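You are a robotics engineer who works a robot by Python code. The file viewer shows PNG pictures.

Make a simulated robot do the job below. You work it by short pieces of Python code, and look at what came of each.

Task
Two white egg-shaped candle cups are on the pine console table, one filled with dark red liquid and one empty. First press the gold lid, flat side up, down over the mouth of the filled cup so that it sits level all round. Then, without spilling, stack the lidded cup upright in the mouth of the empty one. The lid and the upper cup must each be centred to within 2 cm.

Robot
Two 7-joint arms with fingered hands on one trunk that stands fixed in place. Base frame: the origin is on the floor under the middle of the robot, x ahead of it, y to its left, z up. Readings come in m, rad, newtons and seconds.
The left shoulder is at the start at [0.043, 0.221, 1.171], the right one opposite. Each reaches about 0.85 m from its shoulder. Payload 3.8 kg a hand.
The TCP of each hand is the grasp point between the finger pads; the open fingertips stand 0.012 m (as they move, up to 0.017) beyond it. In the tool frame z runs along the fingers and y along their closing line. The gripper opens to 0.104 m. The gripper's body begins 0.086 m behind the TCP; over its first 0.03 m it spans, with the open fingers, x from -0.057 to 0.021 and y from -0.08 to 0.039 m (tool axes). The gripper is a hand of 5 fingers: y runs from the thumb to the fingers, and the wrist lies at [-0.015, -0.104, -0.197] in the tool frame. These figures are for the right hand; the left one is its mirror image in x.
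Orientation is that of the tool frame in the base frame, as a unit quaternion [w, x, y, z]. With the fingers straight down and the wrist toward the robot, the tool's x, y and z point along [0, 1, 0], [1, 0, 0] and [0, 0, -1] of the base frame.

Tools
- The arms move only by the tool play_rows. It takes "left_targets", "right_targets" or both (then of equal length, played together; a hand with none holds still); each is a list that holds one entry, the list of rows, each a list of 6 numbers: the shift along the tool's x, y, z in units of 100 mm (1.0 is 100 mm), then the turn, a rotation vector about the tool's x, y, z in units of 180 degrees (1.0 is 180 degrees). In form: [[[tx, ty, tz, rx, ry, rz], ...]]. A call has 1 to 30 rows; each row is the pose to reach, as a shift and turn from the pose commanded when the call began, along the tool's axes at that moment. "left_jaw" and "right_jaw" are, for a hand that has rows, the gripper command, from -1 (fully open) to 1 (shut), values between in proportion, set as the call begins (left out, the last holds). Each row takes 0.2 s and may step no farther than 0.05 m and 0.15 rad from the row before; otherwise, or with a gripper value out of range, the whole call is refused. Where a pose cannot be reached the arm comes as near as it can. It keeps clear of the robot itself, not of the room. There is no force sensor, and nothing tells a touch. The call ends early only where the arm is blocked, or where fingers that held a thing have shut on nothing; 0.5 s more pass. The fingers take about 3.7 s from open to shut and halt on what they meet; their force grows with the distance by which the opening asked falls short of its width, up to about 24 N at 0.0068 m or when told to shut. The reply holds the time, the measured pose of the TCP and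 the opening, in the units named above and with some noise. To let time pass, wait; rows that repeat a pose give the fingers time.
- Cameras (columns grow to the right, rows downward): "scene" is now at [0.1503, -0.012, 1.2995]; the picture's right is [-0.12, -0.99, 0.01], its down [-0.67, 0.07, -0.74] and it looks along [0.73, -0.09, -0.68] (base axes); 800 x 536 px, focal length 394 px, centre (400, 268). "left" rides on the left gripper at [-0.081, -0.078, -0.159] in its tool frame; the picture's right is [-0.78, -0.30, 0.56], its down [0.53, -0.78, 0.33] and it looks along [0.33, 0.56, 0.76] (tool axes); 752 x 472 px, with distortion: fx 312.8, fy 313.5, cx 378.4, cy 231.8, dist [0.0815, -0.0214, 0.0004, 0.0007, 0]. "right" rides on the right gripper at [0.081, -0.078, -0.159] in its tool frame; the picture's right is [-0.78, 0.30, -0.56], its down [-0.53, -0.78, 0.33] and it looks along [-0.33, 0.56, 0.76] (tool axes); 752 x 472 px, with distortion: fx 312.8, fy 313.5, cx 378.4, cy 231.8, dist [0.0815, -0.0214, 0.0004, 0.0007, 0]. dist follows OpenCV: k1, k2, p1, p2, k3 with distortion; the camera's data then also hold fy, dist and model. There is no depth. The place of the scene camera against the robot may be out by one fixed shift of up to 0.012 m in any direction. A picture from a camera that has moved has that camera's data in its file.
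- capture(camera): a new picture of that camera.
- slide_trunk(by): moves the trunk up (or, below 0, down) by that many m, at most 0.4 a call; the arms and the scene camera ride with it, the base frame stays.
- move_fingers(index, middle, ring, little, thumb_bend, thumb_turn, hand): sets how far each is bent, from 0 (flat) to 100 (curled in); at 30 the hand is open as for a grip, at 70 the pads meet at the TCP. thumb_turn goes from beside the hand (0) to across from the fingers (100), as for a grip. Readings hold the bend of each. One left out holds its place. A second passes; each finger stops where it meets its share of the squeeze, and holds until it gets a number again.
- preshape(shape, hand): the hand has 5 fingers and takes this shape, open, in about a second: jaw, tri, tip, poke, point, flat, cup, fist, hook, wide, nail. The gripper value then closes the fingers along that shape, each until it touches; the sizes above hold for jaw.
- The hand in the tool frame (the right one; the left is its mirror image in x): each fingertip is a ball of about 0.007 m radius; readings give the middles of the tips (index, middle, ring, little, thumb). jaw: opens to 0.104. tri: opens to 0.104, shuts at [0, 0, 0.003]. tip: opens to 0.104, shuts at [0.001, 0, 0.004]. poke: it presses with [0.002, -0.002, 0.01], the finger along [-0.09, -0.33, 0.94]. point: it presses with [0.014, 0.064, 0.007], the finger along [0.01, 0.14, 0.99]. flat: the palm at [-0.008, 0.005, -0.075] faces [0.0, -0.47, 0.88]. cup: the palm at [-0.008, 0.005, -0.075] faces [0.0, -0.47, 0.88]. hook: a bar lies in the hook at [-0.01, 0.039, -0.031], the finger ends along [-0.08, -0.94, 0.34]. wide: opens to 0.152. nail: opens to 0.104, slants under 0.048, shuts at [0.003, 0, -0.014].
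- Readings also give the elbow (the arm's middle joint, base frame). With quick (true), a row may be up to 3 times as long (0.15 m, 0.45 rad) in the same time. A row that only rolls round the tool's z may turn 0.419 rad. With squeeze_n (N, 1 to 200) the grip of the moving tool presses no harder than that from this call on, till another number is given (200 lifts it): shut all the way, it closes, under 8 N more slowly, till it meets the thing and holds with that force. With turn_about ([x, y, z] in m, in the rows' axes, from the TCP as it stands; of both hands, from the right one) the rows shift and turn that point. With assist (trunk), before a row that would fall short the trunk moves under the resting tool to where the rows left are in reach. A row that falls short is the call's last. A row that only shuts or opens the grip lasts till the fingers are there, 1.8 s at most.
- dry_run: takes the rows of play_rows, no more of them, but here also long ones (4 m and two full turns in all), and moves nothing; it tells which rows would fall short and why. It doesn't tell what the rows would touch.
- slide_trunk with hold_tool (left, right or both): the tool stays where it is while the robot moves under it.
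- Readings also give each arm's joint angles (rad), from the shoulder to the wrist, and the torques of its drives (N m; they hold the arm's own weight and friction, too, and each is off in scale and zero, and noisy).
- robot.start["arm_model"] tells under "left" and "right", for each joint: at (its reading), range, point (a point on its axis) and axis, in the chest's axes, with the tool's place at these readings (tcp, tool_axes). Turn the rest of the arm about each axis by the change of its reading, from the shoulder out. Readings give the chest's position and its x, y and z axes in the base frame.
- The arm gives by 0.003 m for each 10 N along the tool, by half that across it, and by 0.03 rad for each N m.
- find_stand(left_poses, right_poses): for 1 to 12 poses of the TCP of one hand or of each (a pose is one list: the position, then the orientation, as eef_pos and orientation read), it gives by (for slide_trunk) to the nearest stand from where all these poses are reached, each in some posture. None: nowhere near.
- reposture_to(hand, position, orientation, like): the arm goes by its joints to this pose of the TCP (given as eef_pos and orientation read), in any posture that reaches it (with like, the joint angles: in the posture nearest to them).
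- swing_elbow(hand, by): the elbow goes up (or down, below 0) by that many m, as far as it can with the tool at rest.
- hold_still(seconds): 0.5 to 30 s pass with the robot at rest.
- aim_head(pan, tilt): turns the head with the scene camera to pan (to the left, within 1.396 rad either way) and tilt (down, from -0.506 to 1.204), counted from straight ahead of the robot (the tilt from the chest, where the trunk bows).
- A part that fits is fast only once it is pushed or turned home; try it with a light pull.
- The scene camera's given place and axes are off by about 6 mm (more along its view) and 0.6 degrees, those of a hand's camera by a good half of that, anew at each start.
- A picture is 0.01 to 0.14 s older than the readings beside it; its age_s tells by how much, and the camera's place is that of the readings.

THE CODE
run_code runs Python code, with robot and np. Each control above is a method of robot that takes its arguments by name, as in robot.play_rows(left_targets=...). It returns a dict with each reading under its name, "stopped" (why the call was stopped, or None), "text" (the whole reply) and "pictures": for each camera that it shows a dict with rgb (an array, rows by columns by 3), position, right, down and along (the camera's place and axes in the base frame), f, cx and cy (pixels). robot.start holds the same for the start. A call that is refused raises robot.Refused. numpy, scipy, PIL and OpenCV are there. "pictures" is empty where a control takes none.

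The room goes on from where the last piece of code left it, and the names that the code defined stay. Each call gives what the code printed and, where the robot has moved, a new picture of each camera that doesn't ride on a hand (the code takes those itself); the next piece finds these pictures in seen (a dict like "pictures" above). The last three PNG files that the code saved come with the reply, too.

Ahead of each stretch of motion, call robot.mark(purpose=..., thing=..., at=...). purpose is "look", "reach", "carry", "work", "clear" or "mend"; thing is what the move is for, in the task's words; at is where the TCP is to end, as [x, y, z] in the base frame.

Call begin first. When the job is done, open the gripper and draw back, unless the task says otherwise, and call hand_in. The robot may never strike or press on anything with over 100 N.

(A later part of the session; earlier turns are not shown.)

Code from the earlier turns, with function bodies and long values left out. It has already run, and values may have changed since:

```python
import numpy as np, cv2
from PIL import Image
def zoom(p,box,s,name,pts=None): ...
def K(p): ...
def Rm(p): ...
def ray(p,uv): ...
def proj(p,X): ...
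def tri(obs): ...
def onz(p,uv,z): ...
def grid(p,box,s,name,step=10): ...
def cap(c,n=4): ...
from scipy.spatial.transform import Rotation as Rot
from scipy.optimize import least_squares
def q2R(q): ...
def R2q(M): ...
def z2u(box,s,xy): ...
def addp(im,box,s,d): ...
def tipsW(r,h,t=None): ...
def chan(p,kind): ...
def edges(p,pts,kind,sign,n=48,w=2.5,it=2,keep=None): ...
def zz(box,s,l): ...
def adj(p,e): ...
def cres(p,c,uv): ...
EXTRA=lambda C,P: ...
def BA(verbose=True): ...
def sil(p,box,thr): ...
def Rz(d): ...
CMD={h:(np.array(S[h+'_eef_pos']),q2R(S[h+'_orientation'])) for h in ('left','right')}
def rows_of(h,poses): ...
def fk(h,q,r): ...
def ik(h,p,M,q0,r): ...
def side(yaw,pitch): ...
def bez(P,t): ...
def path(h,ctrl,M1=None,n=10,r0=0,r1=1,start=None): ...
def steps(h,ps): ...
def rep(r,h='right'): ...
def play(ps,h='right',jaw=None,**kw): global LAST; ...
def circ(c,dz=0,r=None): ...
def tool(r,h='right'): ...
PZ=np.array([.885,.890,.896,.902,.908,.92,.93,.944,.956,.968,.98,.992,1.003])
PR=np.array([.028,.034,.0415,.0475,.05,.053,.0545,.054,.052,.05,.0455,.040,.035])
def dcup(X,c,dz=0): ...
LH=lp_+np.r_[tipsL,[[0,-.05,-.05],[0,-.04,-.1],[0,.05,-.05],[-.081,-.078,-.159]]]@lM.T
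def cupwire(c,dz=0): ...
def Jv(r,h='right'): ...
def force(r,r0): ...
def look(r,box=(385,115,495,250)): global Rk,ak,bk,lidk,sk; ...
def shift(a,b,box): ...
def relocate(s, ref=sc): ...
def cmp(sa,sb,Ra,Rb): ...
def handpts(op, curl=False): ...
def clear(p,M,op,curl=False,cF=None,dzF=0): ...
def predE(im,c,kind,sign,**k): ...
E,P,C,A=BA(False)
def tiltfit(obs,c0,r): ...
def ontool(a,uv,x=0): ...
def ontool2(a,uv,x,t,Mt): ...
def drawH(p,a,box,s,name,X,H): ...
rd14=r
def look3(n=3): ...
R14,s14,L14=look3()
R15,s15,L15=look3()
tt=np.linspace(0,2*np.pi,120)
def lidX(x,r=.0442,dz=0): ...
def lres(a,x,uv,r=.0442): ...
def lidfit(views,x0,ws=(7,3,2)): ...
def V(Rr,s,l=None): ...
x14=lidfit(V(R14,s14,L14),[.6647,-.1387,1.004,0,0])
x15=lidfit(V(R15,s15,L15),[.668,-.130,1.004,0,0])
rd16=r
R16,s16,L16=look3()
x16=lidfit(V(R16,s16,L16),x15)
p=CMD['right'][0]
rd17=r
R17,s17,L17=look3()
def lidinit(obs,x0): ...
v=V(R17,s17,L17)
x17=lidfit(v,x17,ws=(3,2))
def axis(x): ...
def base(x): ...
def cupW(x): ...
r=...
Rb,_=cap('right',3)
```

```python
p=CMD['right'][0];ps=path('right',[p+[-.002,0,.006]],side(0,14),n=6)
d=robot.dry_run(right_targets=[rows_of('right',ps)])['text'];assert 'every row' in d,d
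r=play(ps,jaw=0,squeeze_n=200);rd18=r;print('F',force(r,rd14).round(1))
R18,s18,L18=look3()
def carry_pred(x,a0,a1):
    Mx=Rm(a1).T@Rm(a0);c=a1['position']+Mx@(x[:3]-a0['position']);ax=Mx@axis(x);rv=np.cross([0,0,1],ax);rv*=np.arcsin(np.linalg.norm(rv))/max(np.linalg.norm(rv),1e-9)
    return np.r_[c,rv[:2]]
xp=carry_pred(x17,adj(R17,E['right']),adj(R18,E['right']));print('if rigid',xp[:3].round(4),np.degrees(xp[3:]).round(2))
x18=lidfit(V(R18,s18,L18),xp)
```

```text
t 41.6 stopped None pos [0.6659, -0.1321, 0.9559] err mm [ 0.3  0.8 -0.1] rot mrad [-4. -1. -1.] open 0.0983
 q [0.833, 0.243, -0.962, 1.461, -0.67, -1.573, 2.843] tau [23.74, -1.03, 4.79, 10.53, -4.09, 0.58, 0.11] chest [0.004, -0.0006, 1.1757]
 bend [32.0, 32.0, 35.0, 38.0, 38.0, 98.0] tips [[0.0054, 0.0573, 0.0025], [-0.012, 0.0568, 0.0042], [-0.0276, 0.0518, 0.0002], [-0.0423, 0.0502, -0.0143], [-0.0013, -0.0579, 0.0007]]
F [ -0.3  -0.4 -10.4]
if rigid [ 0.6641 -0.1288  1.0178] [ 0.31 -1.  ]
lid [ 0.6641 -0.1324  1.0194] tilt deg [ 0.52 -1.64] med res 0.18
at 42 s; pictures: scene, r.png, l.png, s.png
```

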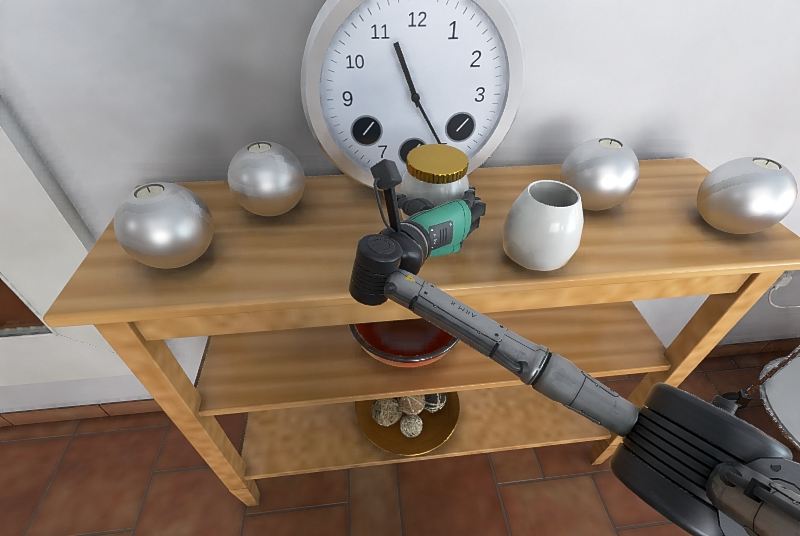

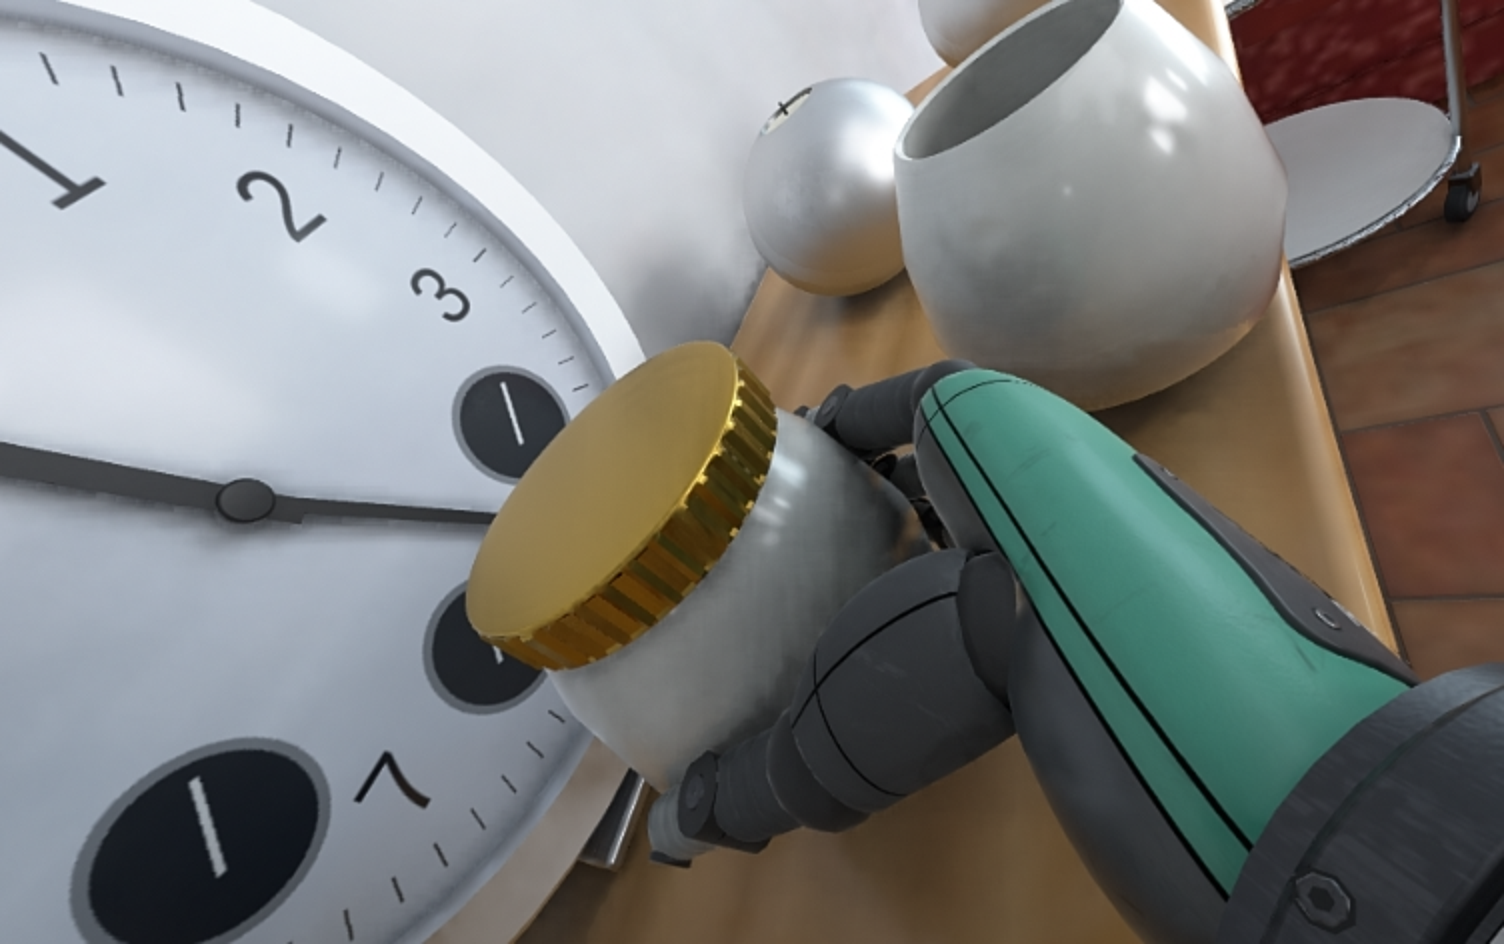

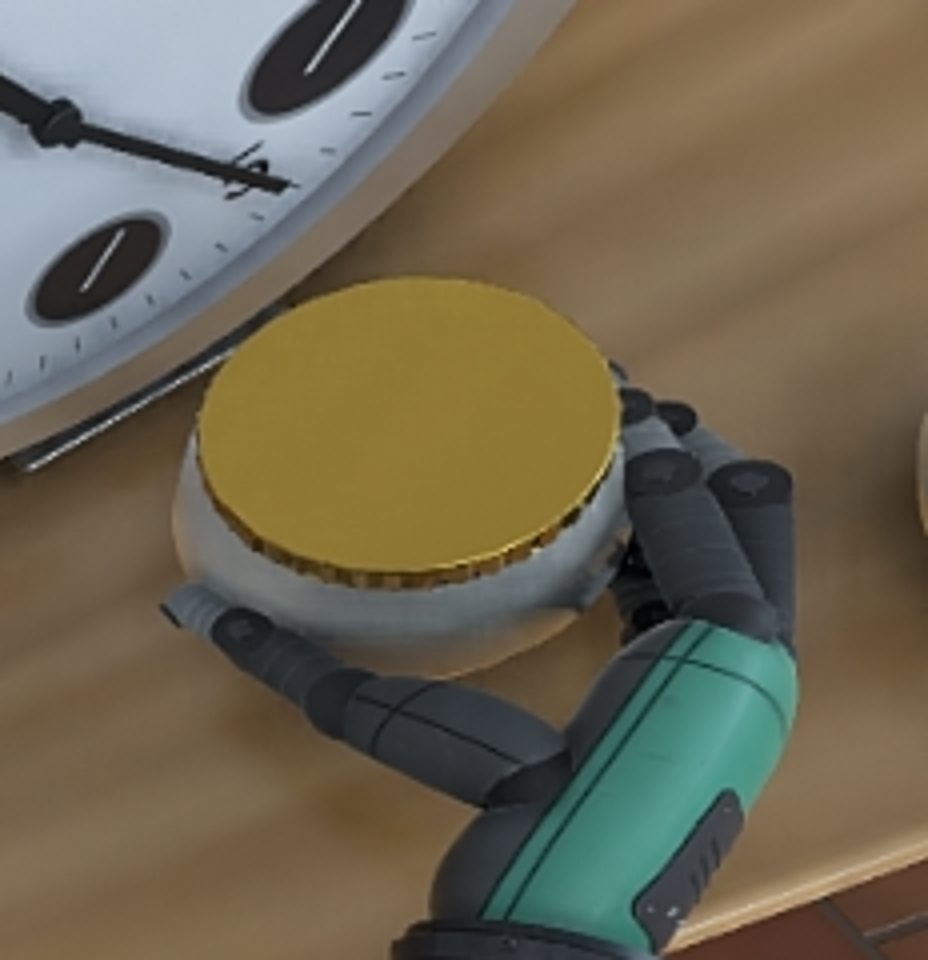

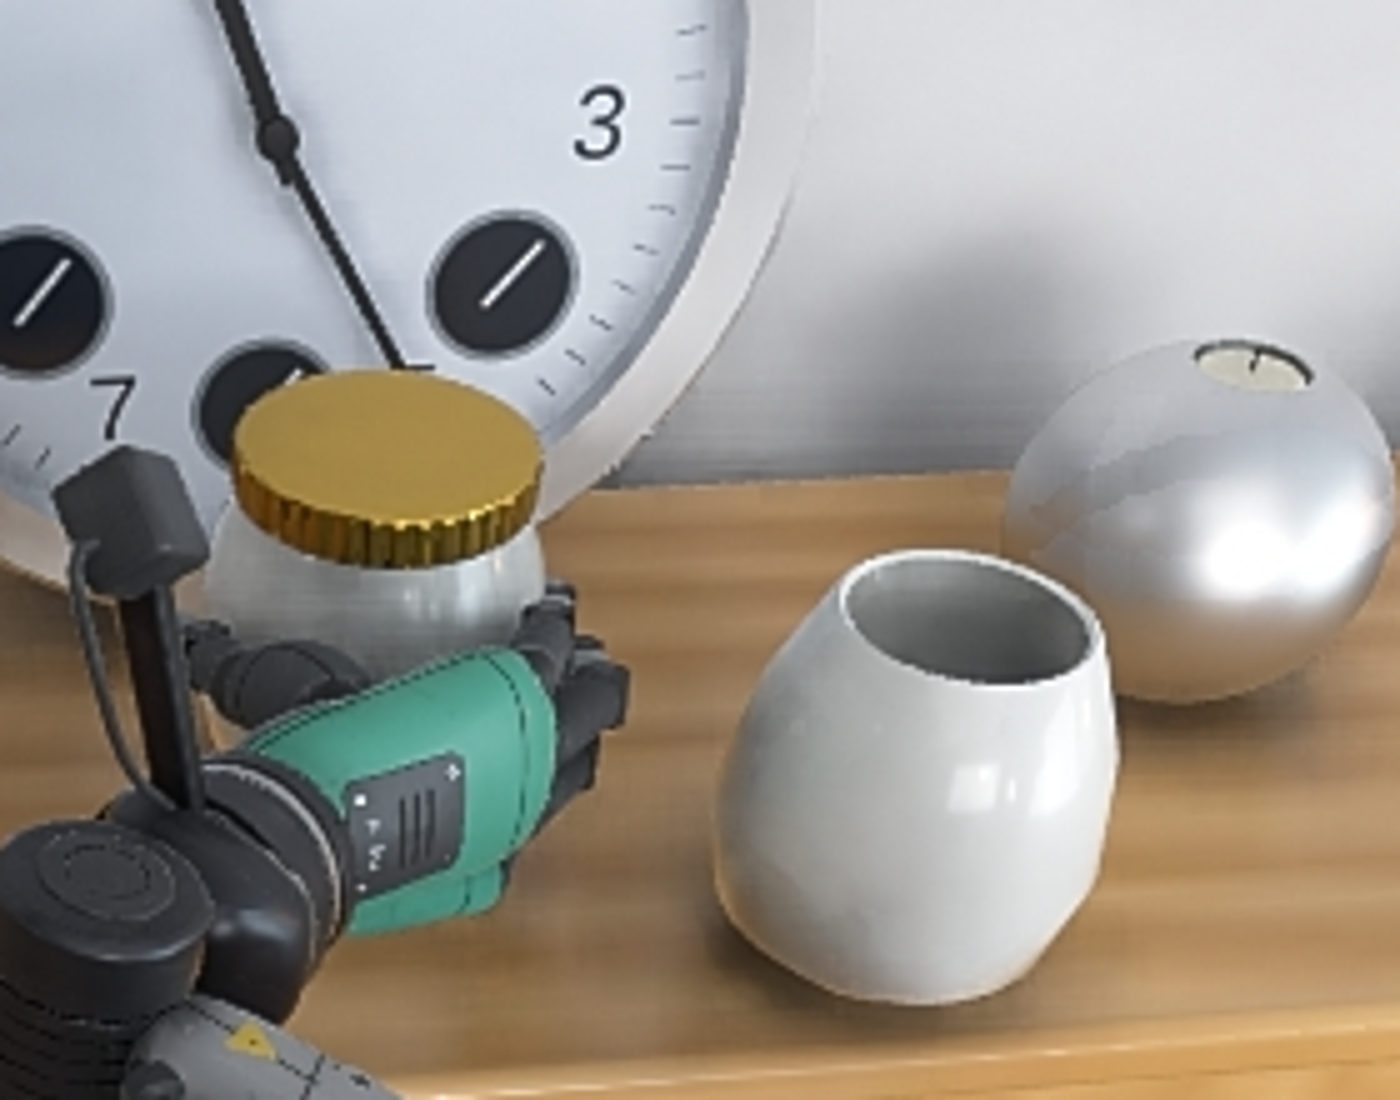

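```python
p=CMD['right'][0];Ms=side(15,14.5);hv=np.array([.5832,-.2815,1.074])
ps=path('right',[p+[0,0,.135],[.625,-.21,1.105],hv],Ms,n=19,r0=.15);print(steps('right',ps))
ok=True
for q,Mx in ps:
    cw=cupW(np.r_[q+[.001,.001,.0635],0,0]);H=handpts(.105);X=q+H[:,:3]@Mx.T
    c1=dcup(cw,C['E']).min();c2=(dcup(X,C['E'])-H[:,3]).min();c3=np.linalg.norm(LH-(q+Mx@[.085,-.085,-.168]),axis=1).min()-.035
    print(q.round(3),round(c1,3),round(c2,3),round(c3,3));ok&=c1>.012 and c2>.015 and c3>.03
d=robot.dry_run(right_targets=[rows_of('right',ps+[(hv-[0,0,.025],Ms)])])['text'];assert 'every row' in d and ok,d
r=play(ps);rd19=r
def look2(n=3):
    a,b=cap('right',n)[0],cap('scene',n)[0]
    Image.fromarray(a['rgb']).resize((1504,944),Image.BICUBIC).save('r.png');zoom(b,(470,60,660,290),5,'s.png');return a,b
R19,s19=look2()
xp=carry_pred(x18,adj(R18,E['right']),adj(R19,E['right']));print('if rigid',xp[:3].round(4),np.degrees(xp[3:]).round(2))
x19=lidfit(V(R19,s19),xp);print(base(x19).round(4),C['E'].round(4))
```

```text
(np.float64(0.0184), 0.022)
[ 0.666 -0.133  0.962] 0.061 0.03 0.172
[ 0.665 -0.133  0.97 ] 0.062 0.03 0.165
[ 0.665 -0.134  0.98 ] 0.063 0.031 0.157
[ 0.664 -0.135  0.993] 0.063 0.031 0.148
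[ 0.663 -0.137  1.007] 0.064 0.03 0.14
[ 0.661 -0.141  1.022] 0.063 0.03 0.133
[ 0.658 -0.147  1.038] 0.063 0.03 0.13
[ 0.654 -0.155  1.053] 0.06 0.027 0.132
[ 0.648 -0.166  1.066] 0.054 0.027 0.139
[ 0.641 -0.18   1.077] 0.048 0.032 0.152
[ 0.632 -0.194  1.084] 0.042 0.037 0.169
[ 0.624 -0.21   1.087] 0.033 0.04 0.188
[ 0.616 -0.224  1.088] 0.028 0.041 0.207
[ 0.608 -0.238  1.087] 0.027 0.04 0.226
[ 0.601 -0.251  1.084] 0.025 0.038 0.243
[ 0.595 -0.261  1.081] 0.022 0.035 0.258
[ 0.59  -0.27   1.078] 0.019 0.034 0.27
[ 0.586 -0.277  1.076] 0.016 0.035 0.28
[ 0.583 -0.282  1.074] 0.015 0.037 0.286
t 45.8 stopped None pos [0.5824, -0.2806, 1.0738] err mm [-0.8  0.9 -0.2] rot mrad [ 6. -1. -4.] open 0.0947
 q [0.545, 0.956, -0.511, 2.225, -0.161, -1.354, 2.604] tau [17.71, 5.48, 7.74, 7.83, -3.6, 1.15, 0.05] chest [0.0039, -0.0011, 1.1752]
 bend [32.0, 32.0, 35.0, 38.0, 38.0, 98.0] tips [[0.0054, 0.0573, 0.0025], [-0.012, 0.0568, 0.0042], [-0.0292, 0.0526, 0.0003], [-0.0423, 0.0502, -0.0143], [-0.0013, -0.0579, 0.0007]]
if rigid [ 0.5821 -0.2815  1.1376] [ 1.26 -0.97]
lid [ 0.5828 -0.2811  1.1373] tilt deg [ 1.09 -0.87] med res 0.23
[ 0.5846 -0.2788  1.0168] [ 0.5845 -0.2797  1.002   0.032 ]
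at 46 s; pictures: scene, r.png, s.png
```

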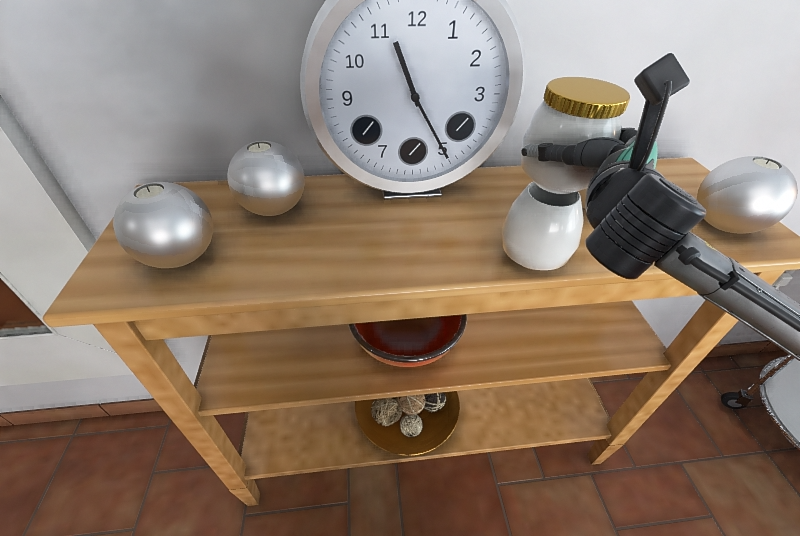

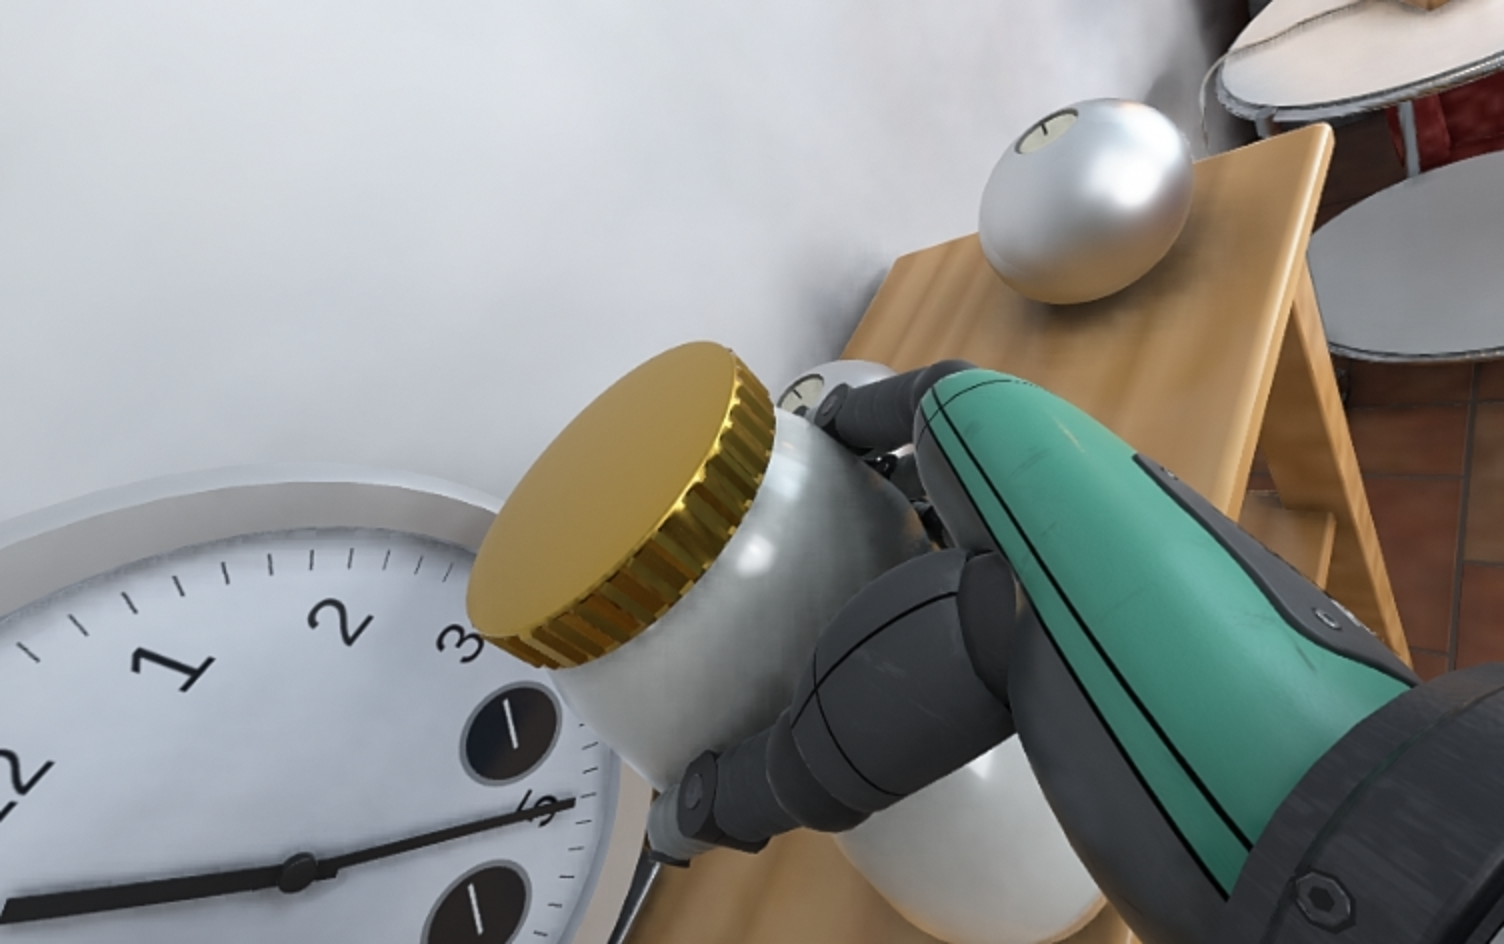

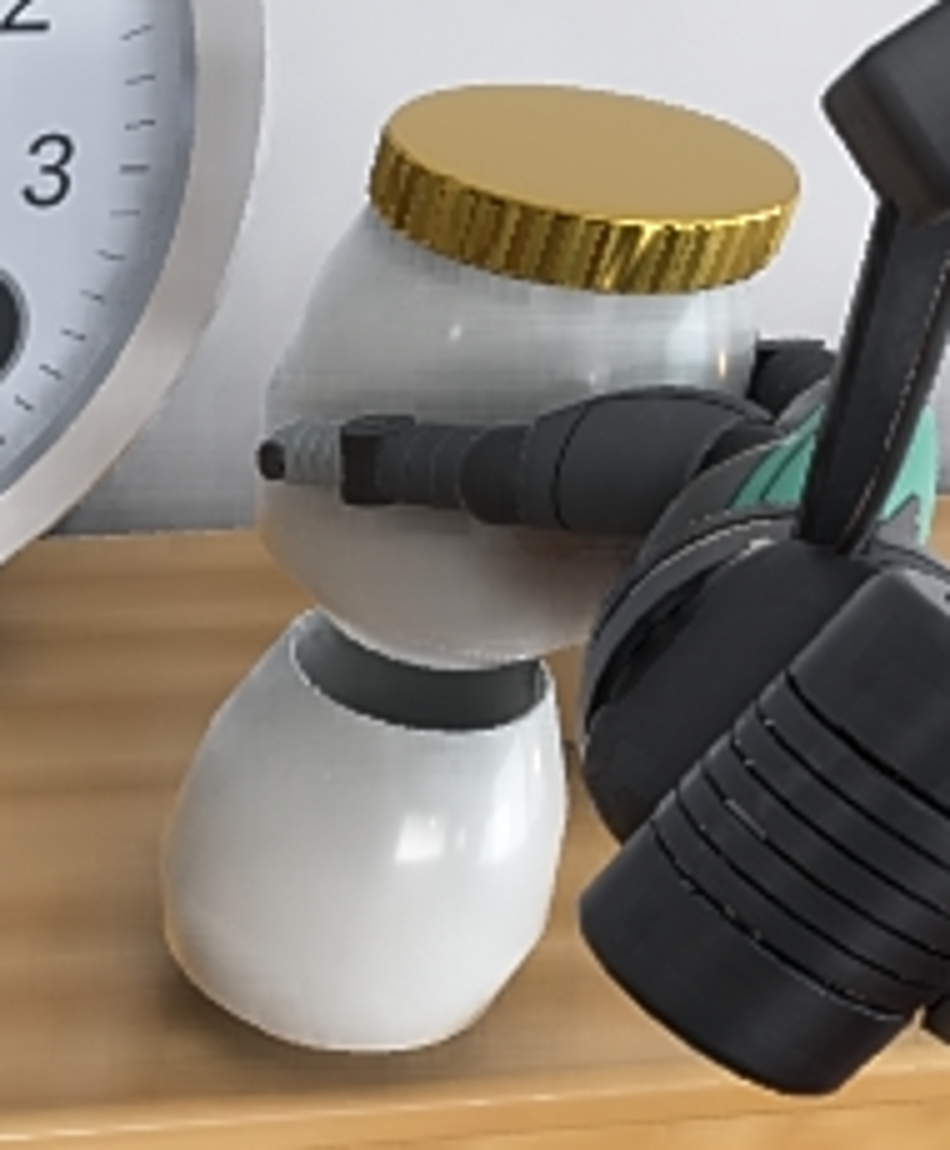

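```python
v=V(R19,s19);Ew=np.concatenate([circ(np.r_[C['E'][:2],z-.001,r]) for z,r in zip(PZ,PR)])
zoom(s19,(490,65,640,280),6,'s.png',[(proj(v[1][1],cupW(x19))[::2],(255,0,0)),(proj(v[1][1],circ(C['E'])),(0,0,255))])
zoom(R19,(220,160,580,472),4,'r.png',[(proj(v[0][1],cupW(x19))[::2],(255,0,0)),(proj(v[0][1],Ew),(0,0,255)),(proj(v[0][1],np.array(list(P.values()))),(255,0,0))])
lidfit(v[1:],x19,ws=(4,3));lidfit(V(R14,s14)[1:],x14,ws=(4,3));
```

```text
lid [ 0.579  -0.2791  1.1396] tilt deg [ 0.98 -0.81] med res 0.19
lid [ 0.6631 -0.1386  1.0045] tilt deg [ 0.83 -1.04] med res 0.11
at 46 s; pictures: s.png, r.png
```

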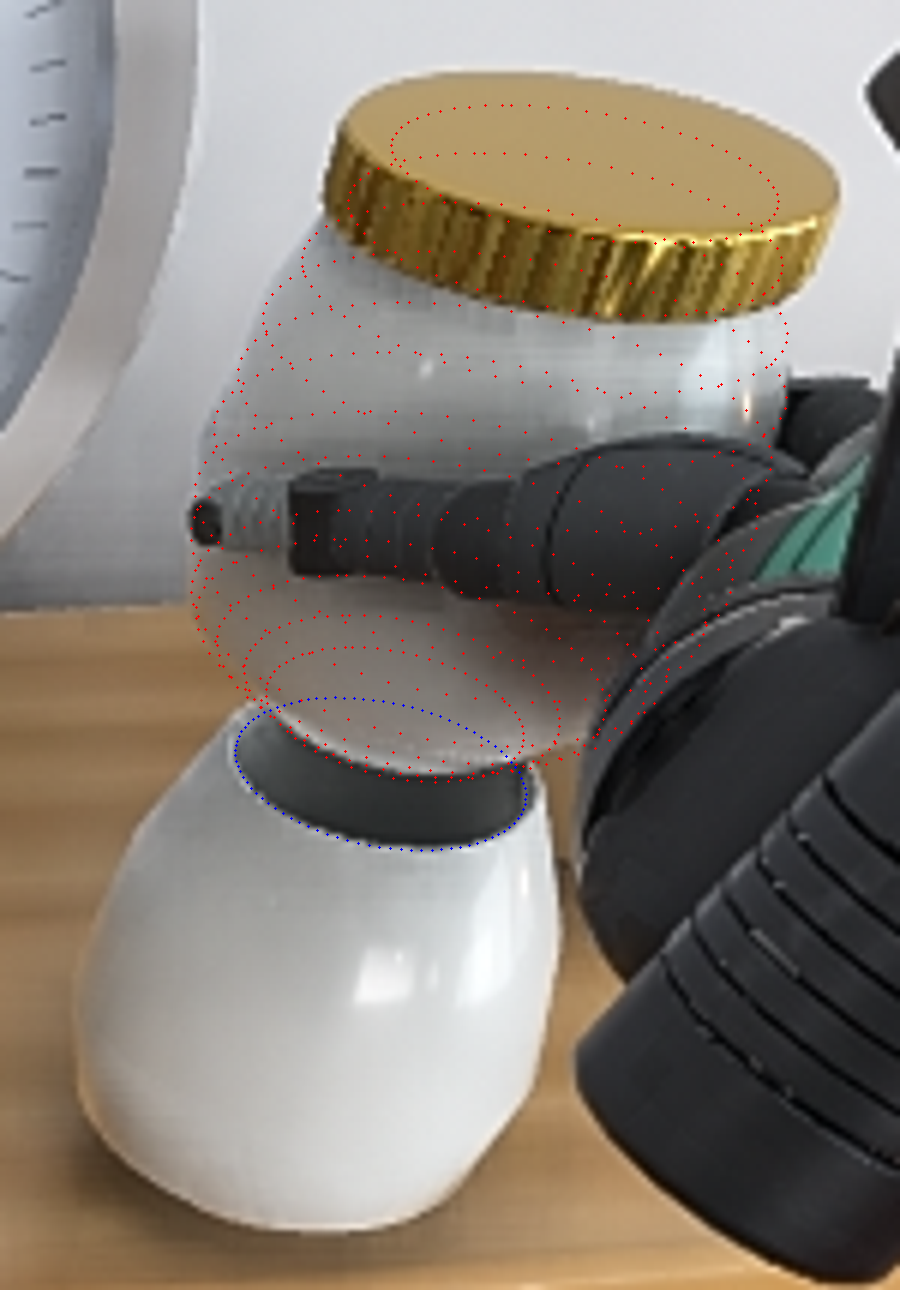

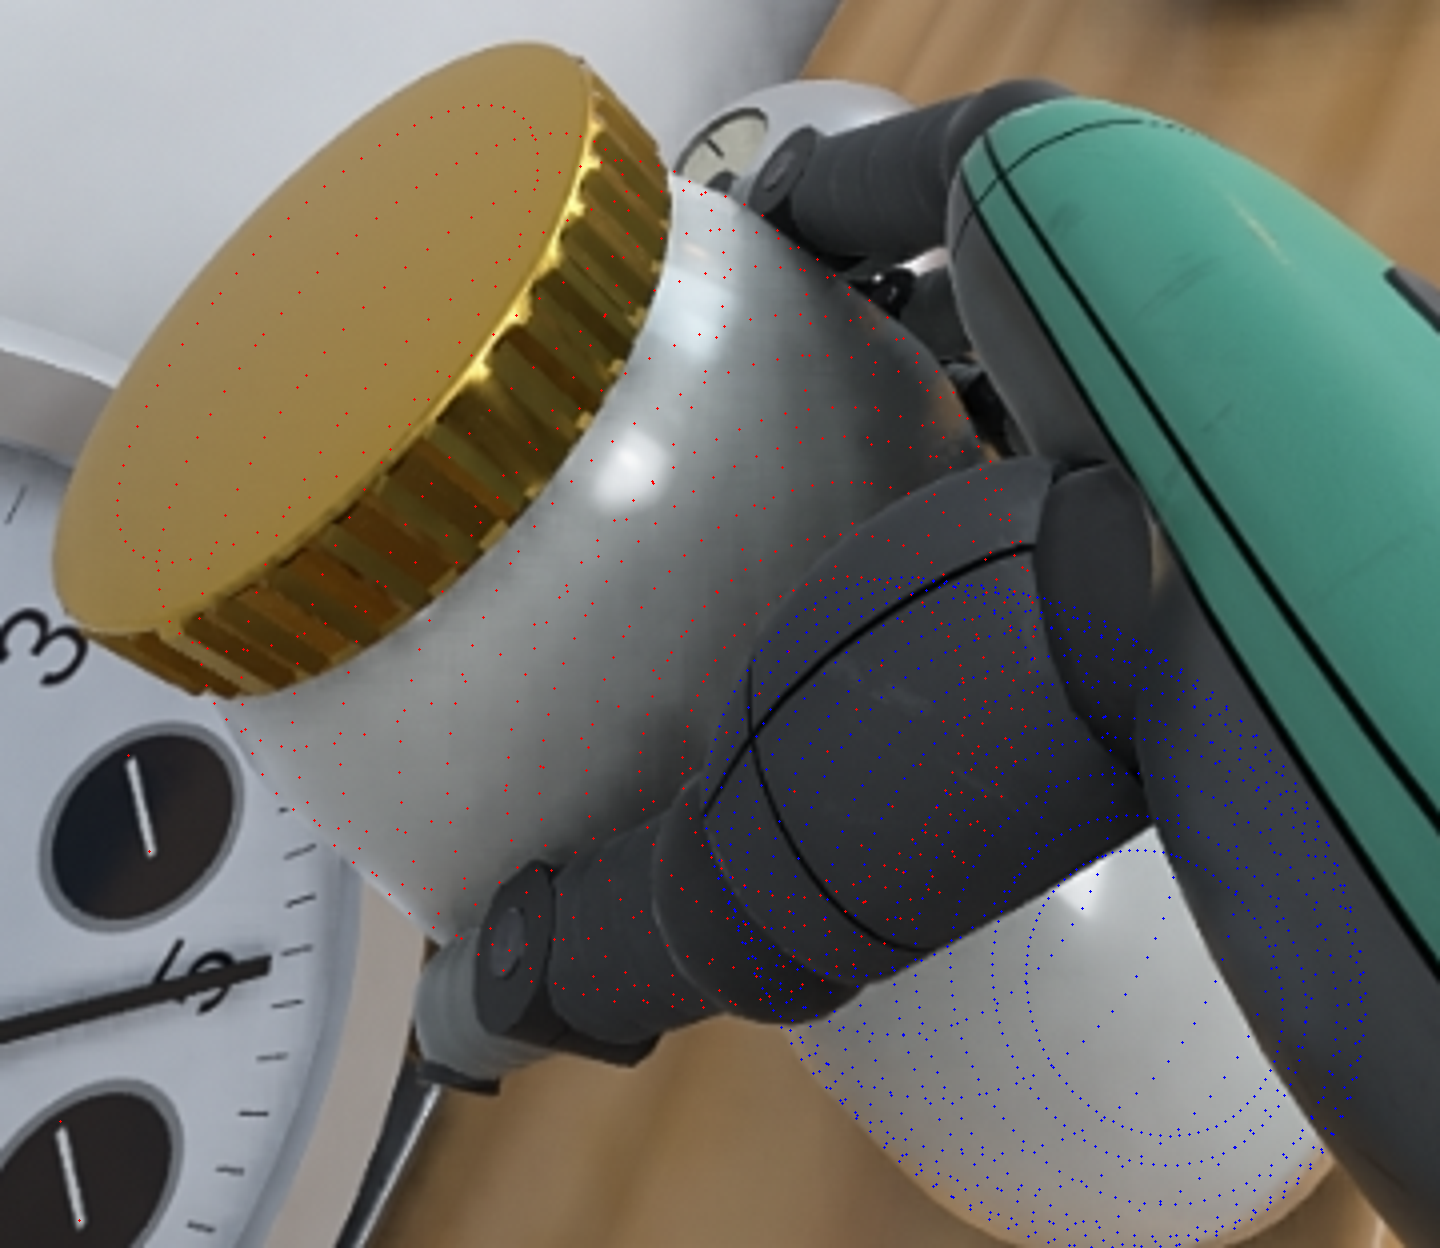

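```python
Ms2=Rot.from_rotvec([np.radians(-.5),np.radians(.2),0]).as_matrix()@Ms
ps=path('right',[[.5837,-.2813,1.051]],Ms2,n=8,r1=.6)
r=play(ps);rd20=r;print('F',force(r,rd19).round(1))
R20,s20=look2()
xp=carry_pred(x19,adj(R19,E['right']),adj(R20,E['right']));print('if rigid',xp[:3].round(4),np.degrees(xp[3:]).round(2))
x20=lidfit(V(R20,s20),xp);print(base(x20).round(4))
print('lower cup',shift(s19,s20,(498,235,570,275)),'dial',shift(s19,s20,(440,110,480,145)))
```

```text
t 47.7 stopped None pos [0.5838, -0.2805, 1.0548] err mm [0.1 0.8 3.8] rot mrad [ 5. -4. -1.] open 0.0953
 q [0.501, 0.949, -0.527, 2.204, -0.218, -1.323, 2.634] tau [13.99, 5.05, 5.85, 5.4, -2.11, 0.69, -0.06] chest [0.0038, -0.0014, 1.1764]
 bend [32.0, 32.0, 35.0, 38.0, 37.0, 98.0] tips [[0.0065, 0.0569, 0.0031], [-0.0113, 0.057, 0.0051], [-0.0277, 0.0516, 0.0002], [-0.0423, 0.0502, -0.0143], [-0.0013, -0.0579, 0.0007]]
F [-3.5  0.4  7.1]
if rigid [ 0.5822 -0.2817  1.1171] [ 0.45 -0.88]
lid [ 0.5824 -0.2806  1.1183] tilt deg [ 0.09 -1.38] med res 0.17
[ 0.5853 -0.2804  0.9978]
lower cup [-0.23 -0.12] dial [0.09 0.36]
at 48 s; pictures: scene, r.png, s.png
```

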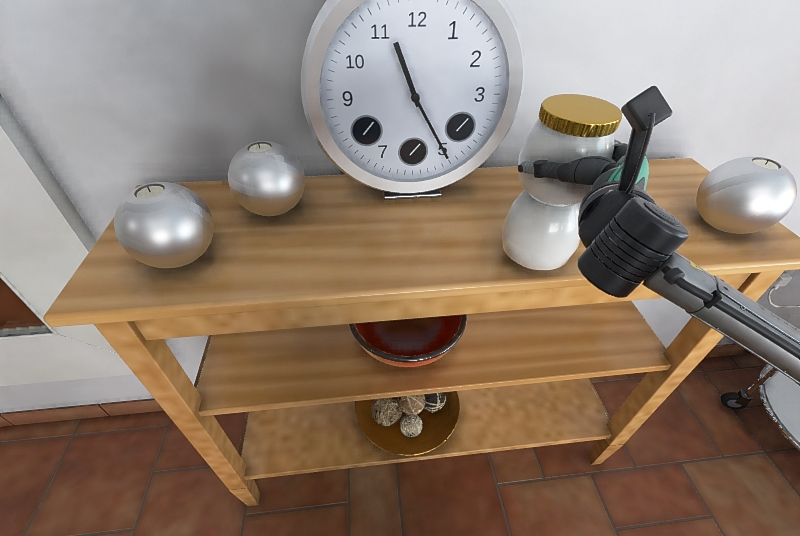

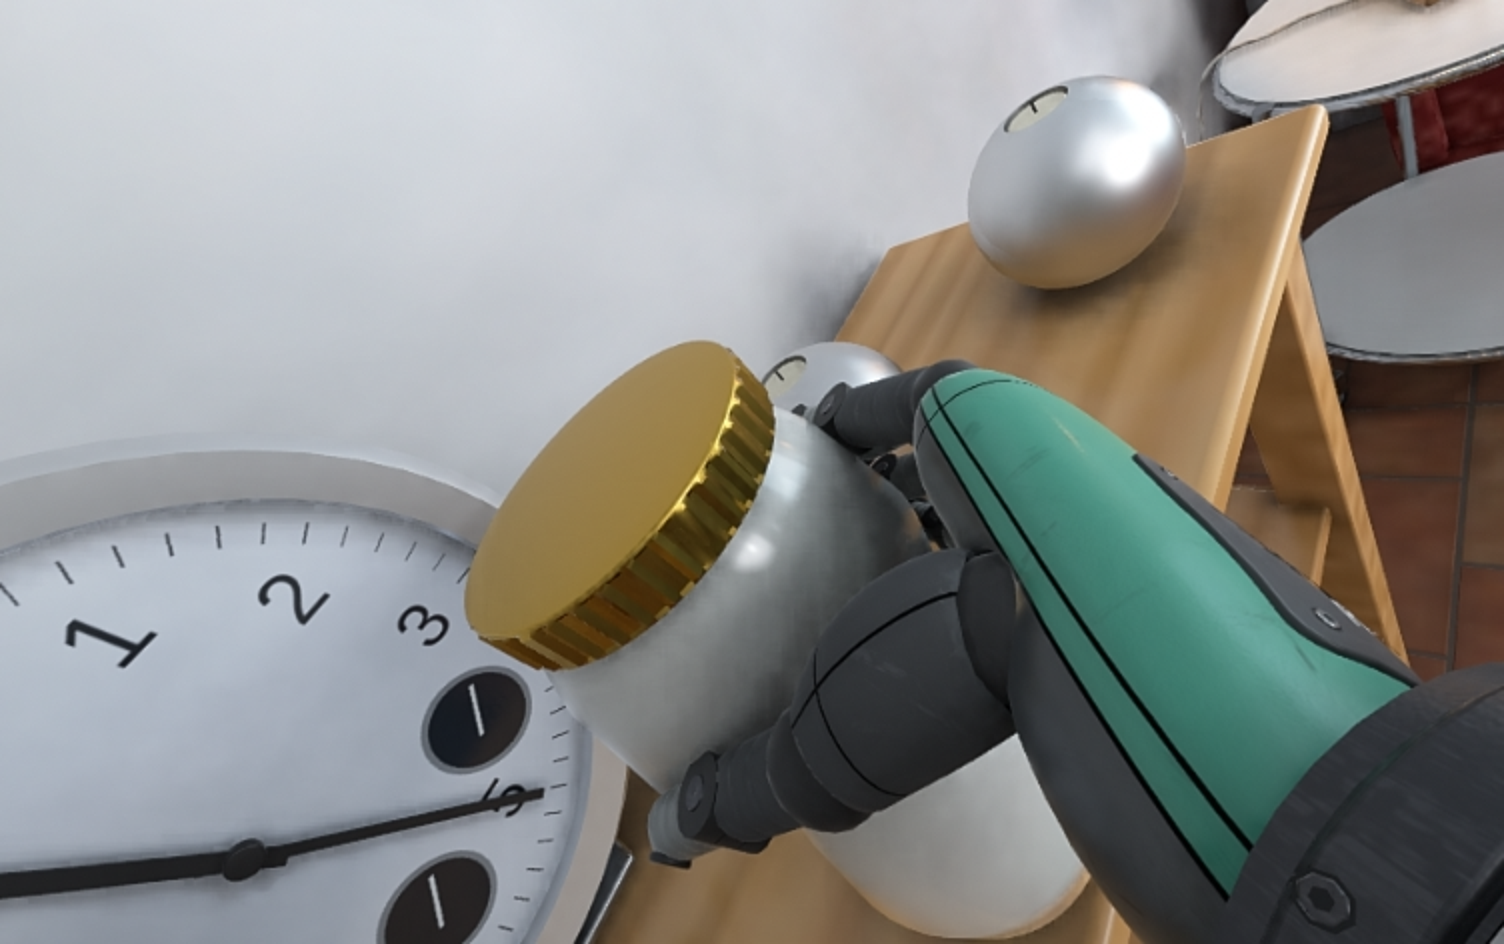

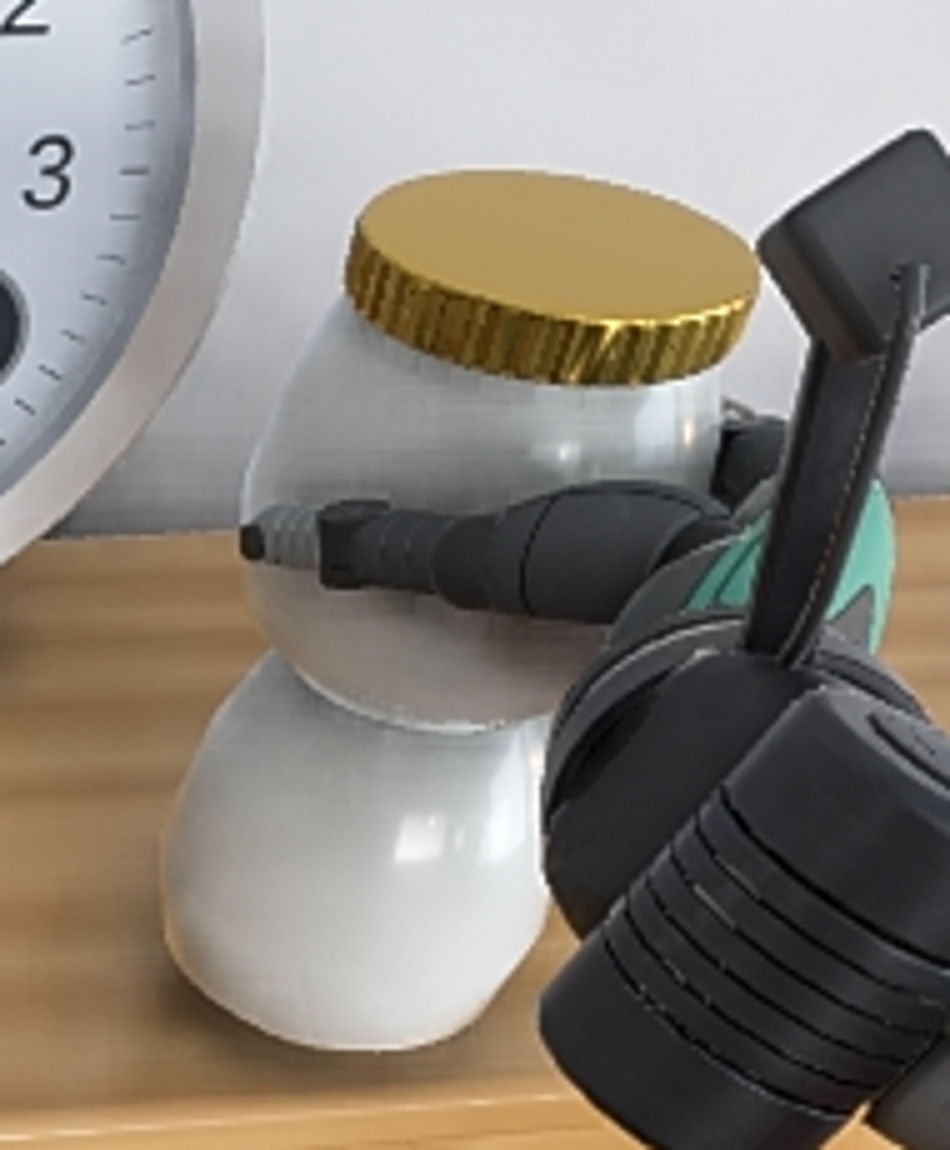

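```python
Ms3=Rot.from_rotvec([np.radians(.1),np.radians(.3),0]).as_matrix()@Ms2
r=play(path('right',[[.5834,-.2812,1.0488]],Ms3,n=2));print('F',force(r,rd19).round(1))
f=force(r,rd19);assert f[2]>8
robot.mark(purpose='clear',thing='lidded cup',at=[.47,-.29,1.08])
r=play([CMD['right']],jaw=0,squeeze_n=4);rd21=r;print('F',force(r,rd19).round(1))
R21,s21=look2()
x21=lidfit(V(R21,s21),x20);print(base(x21).round(4))
print('lower cup',shift(s19,s21,(498,235,570,275)),'dial',shift(s19,s21,(440,110,480,145)))
```

```text
t 48.3 stopped None pos [0.5825, -0.2809, 1.0531] err mm [-0.9  0.3  4.3] rot mrad [-5. -5. -4.] open 0.0952
 q [0.503, 0.949, -0.529, 2.203, -0.213, -1.325, 2.625] tau [11.16, 5.57, 3.78, 4.25, -0.46, 0.15, -0.1] chest [0.0033, -0.0013, 1.1764]
 bend [32.0, 32.0, 36.0, 38.0, 38.0, 97.0] tips [[0.0075, 0.0575, 0.0036], [-0.0113, 0.057, 0.0051], [-0.0277, 0.0516, 0.0002], [-0.0423, 0.0502, -0.0143], [0.0, -0.0599, 0.0009]]
F [-2.4  0.  13.7]
t 49.0 stopped None pos [0.5837, -0.2818, 1.0523] err mm [ 0.3 -0.6  3.5] rot mrad [-4. -4. -6.] open 0.1074
 q [0.504, 0.949, -0.527, 2.203, -0.215, -1.326, 2.627] tau [9.55, 4.76, 3.47, 5.76, -0.25, 0.39, -0.15] chest [0.0037, -0.0017, 1.1764]
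 bend [29.0, 34.0, 37.0, 38.0, 38.0, 97.0] tips [[0.0084, 0.0591, 0.0027], [-0.0115, 0.0534, 0.004], [-0.0278, 0.0498, 0.0007], [-0.0423, 0.0502, -0.0143], [0.0001, -0.0641, 0.0002]]
F [ 1.5 -2.1 13.5]
lid [ 0.5792 -0.2771  1.1185] tilt deg [-0.05 -2.24] med res 0.2
[ 0.5839 -0.2772  0.9981]
lower cup [-1.57 -0.21] dial [-0.12  0.29]
at 49 s; pictures: scene, r.png, s.png
```

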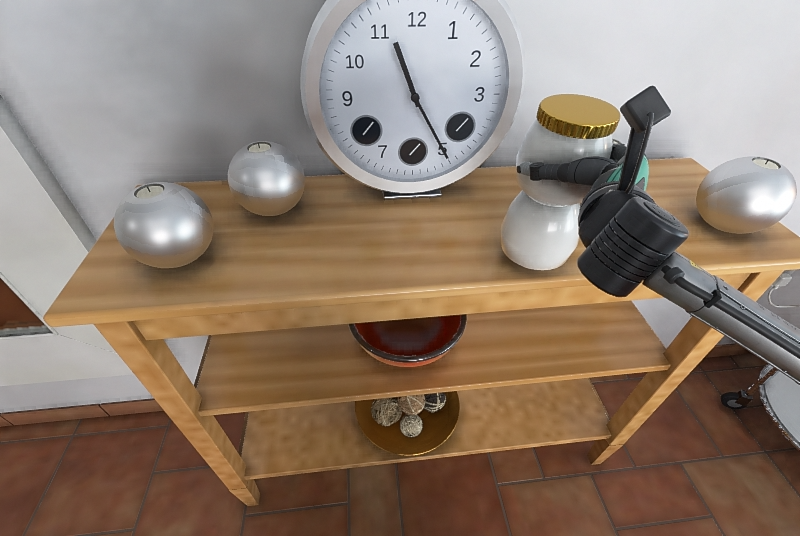

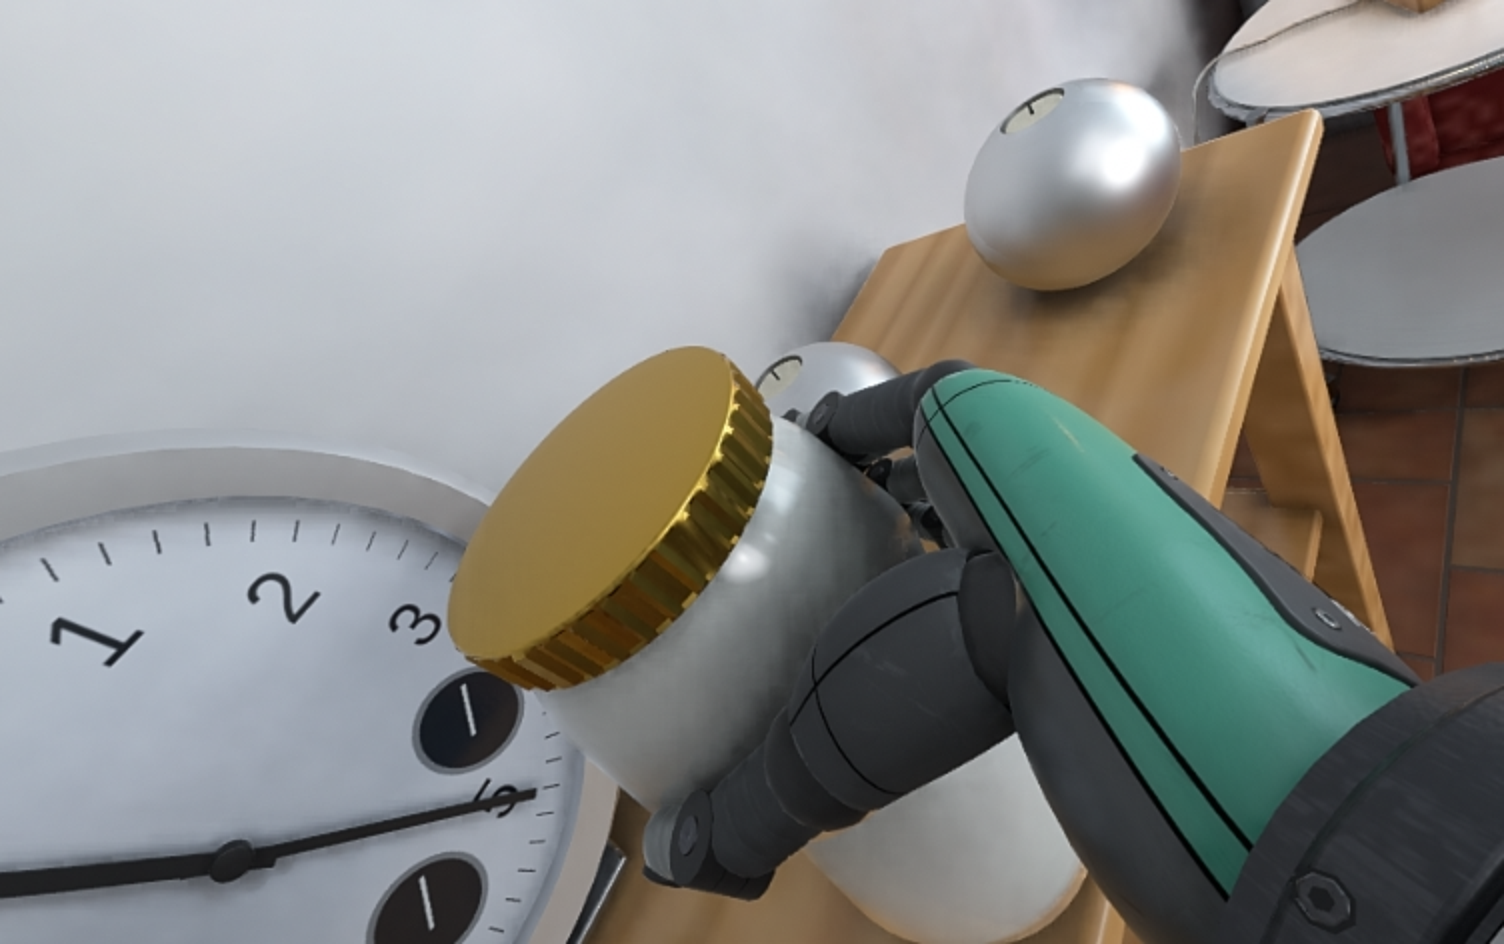

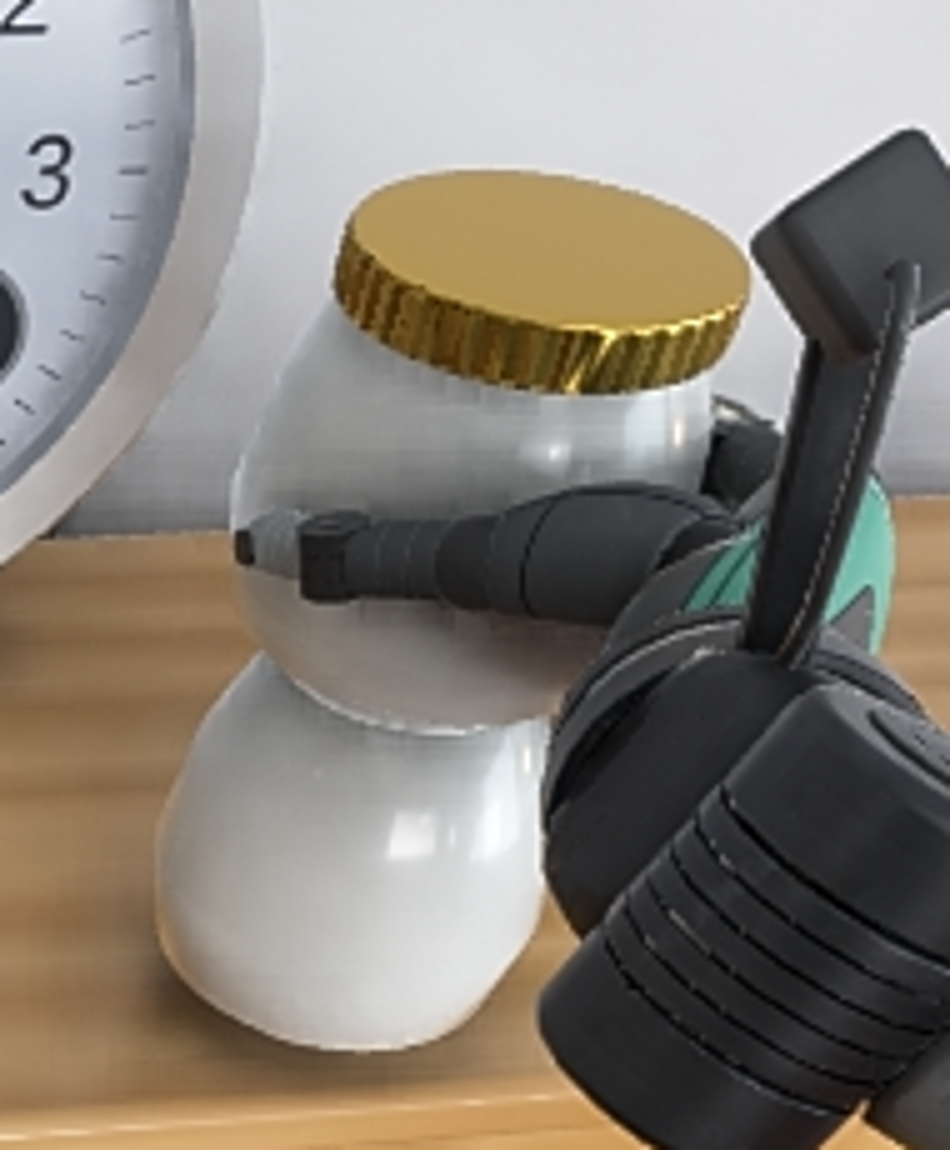

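```python
p=CMD['right'][0]
r=play(path('right',[p+[.0012,-.0024,.0005]],n=2));print('F',force(r,rd19).round(1))
r=play([CMD['right']],jaw=-1);rd22=r;print('F',force(r,rd19).round(1))
R22,s22=look2()
x22=lidfit(V(R22,s22),x20,ws=(10,5,3,2));print(base(x22).round(4))
print('lower cup',shift(s19,s22,(498,235,570,275)),'dial',shift(s19,s22,(440,110,480,145)))
```

```text
t 50.0 stopped None pos [0.5843, -0.2826, 1.0527] err mm [-0.3  1.   3.4] rot mrad [-2.  3. -4.] open 0.1067
 q [0.506, 0.949, -0.525, 2.196, -0.206, -1.319, 2.623] tau [11.04, 5.32, 4.36, 5.03, -0.7, 0.37, -0.14] chest [0.0038, -0.0013, 1.1763]
 bend [33.0, 33.0, 37.0, 38.0, 19.0, 97.0] tips [[0.0068, 0.0562, 0.0032], [-0.011, 0.055, 0.0048], [-0.0284, 0.0513, -0.0005], [-0.0423, 0.0502, -0.0143], [0.0011, -0.0625, -0.0009]]
F [-1.5 -0.6 12.2]
t 52.4 stopped None pos [0.5838, -0.2827, 1.0503] err mm [-0.8  0.9  1. ] rot mrad [ 0.  1. -2.] open 0.152
 q [0.499, 0.949, -0.525, 2.196, -0.211, -1.316, 2.63] tau [11.8, 5.41, 4.48, 4.6, -1.57, 0.38, -0.16] chest [0.0038, -0.0013, 1.1763]
 bend [14.0, 16.0, 13.0, 2.0, 0.0, 100.0] tips [[0.0062, 0.0822, -0.0148], [-0.0116, 0.0833, -0.013], [-0.0283, 0.0834, -0.0173], [-0.0447, 0.075, -0.0351], [-0.0007, -0.0841, -0.0153]]
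F [-2.9  0.7 10.3]
lid [ 0.5818 -0.28    1.118 ] tilt deg [ 0.61 -1.41] med res 0.21
[ 0.5848 -0.2787  0.9975]
lower cup [-1.31 -0.01] dial [0.13 0.31]
at 52 s; pictures: scene, r.png, s.png
```

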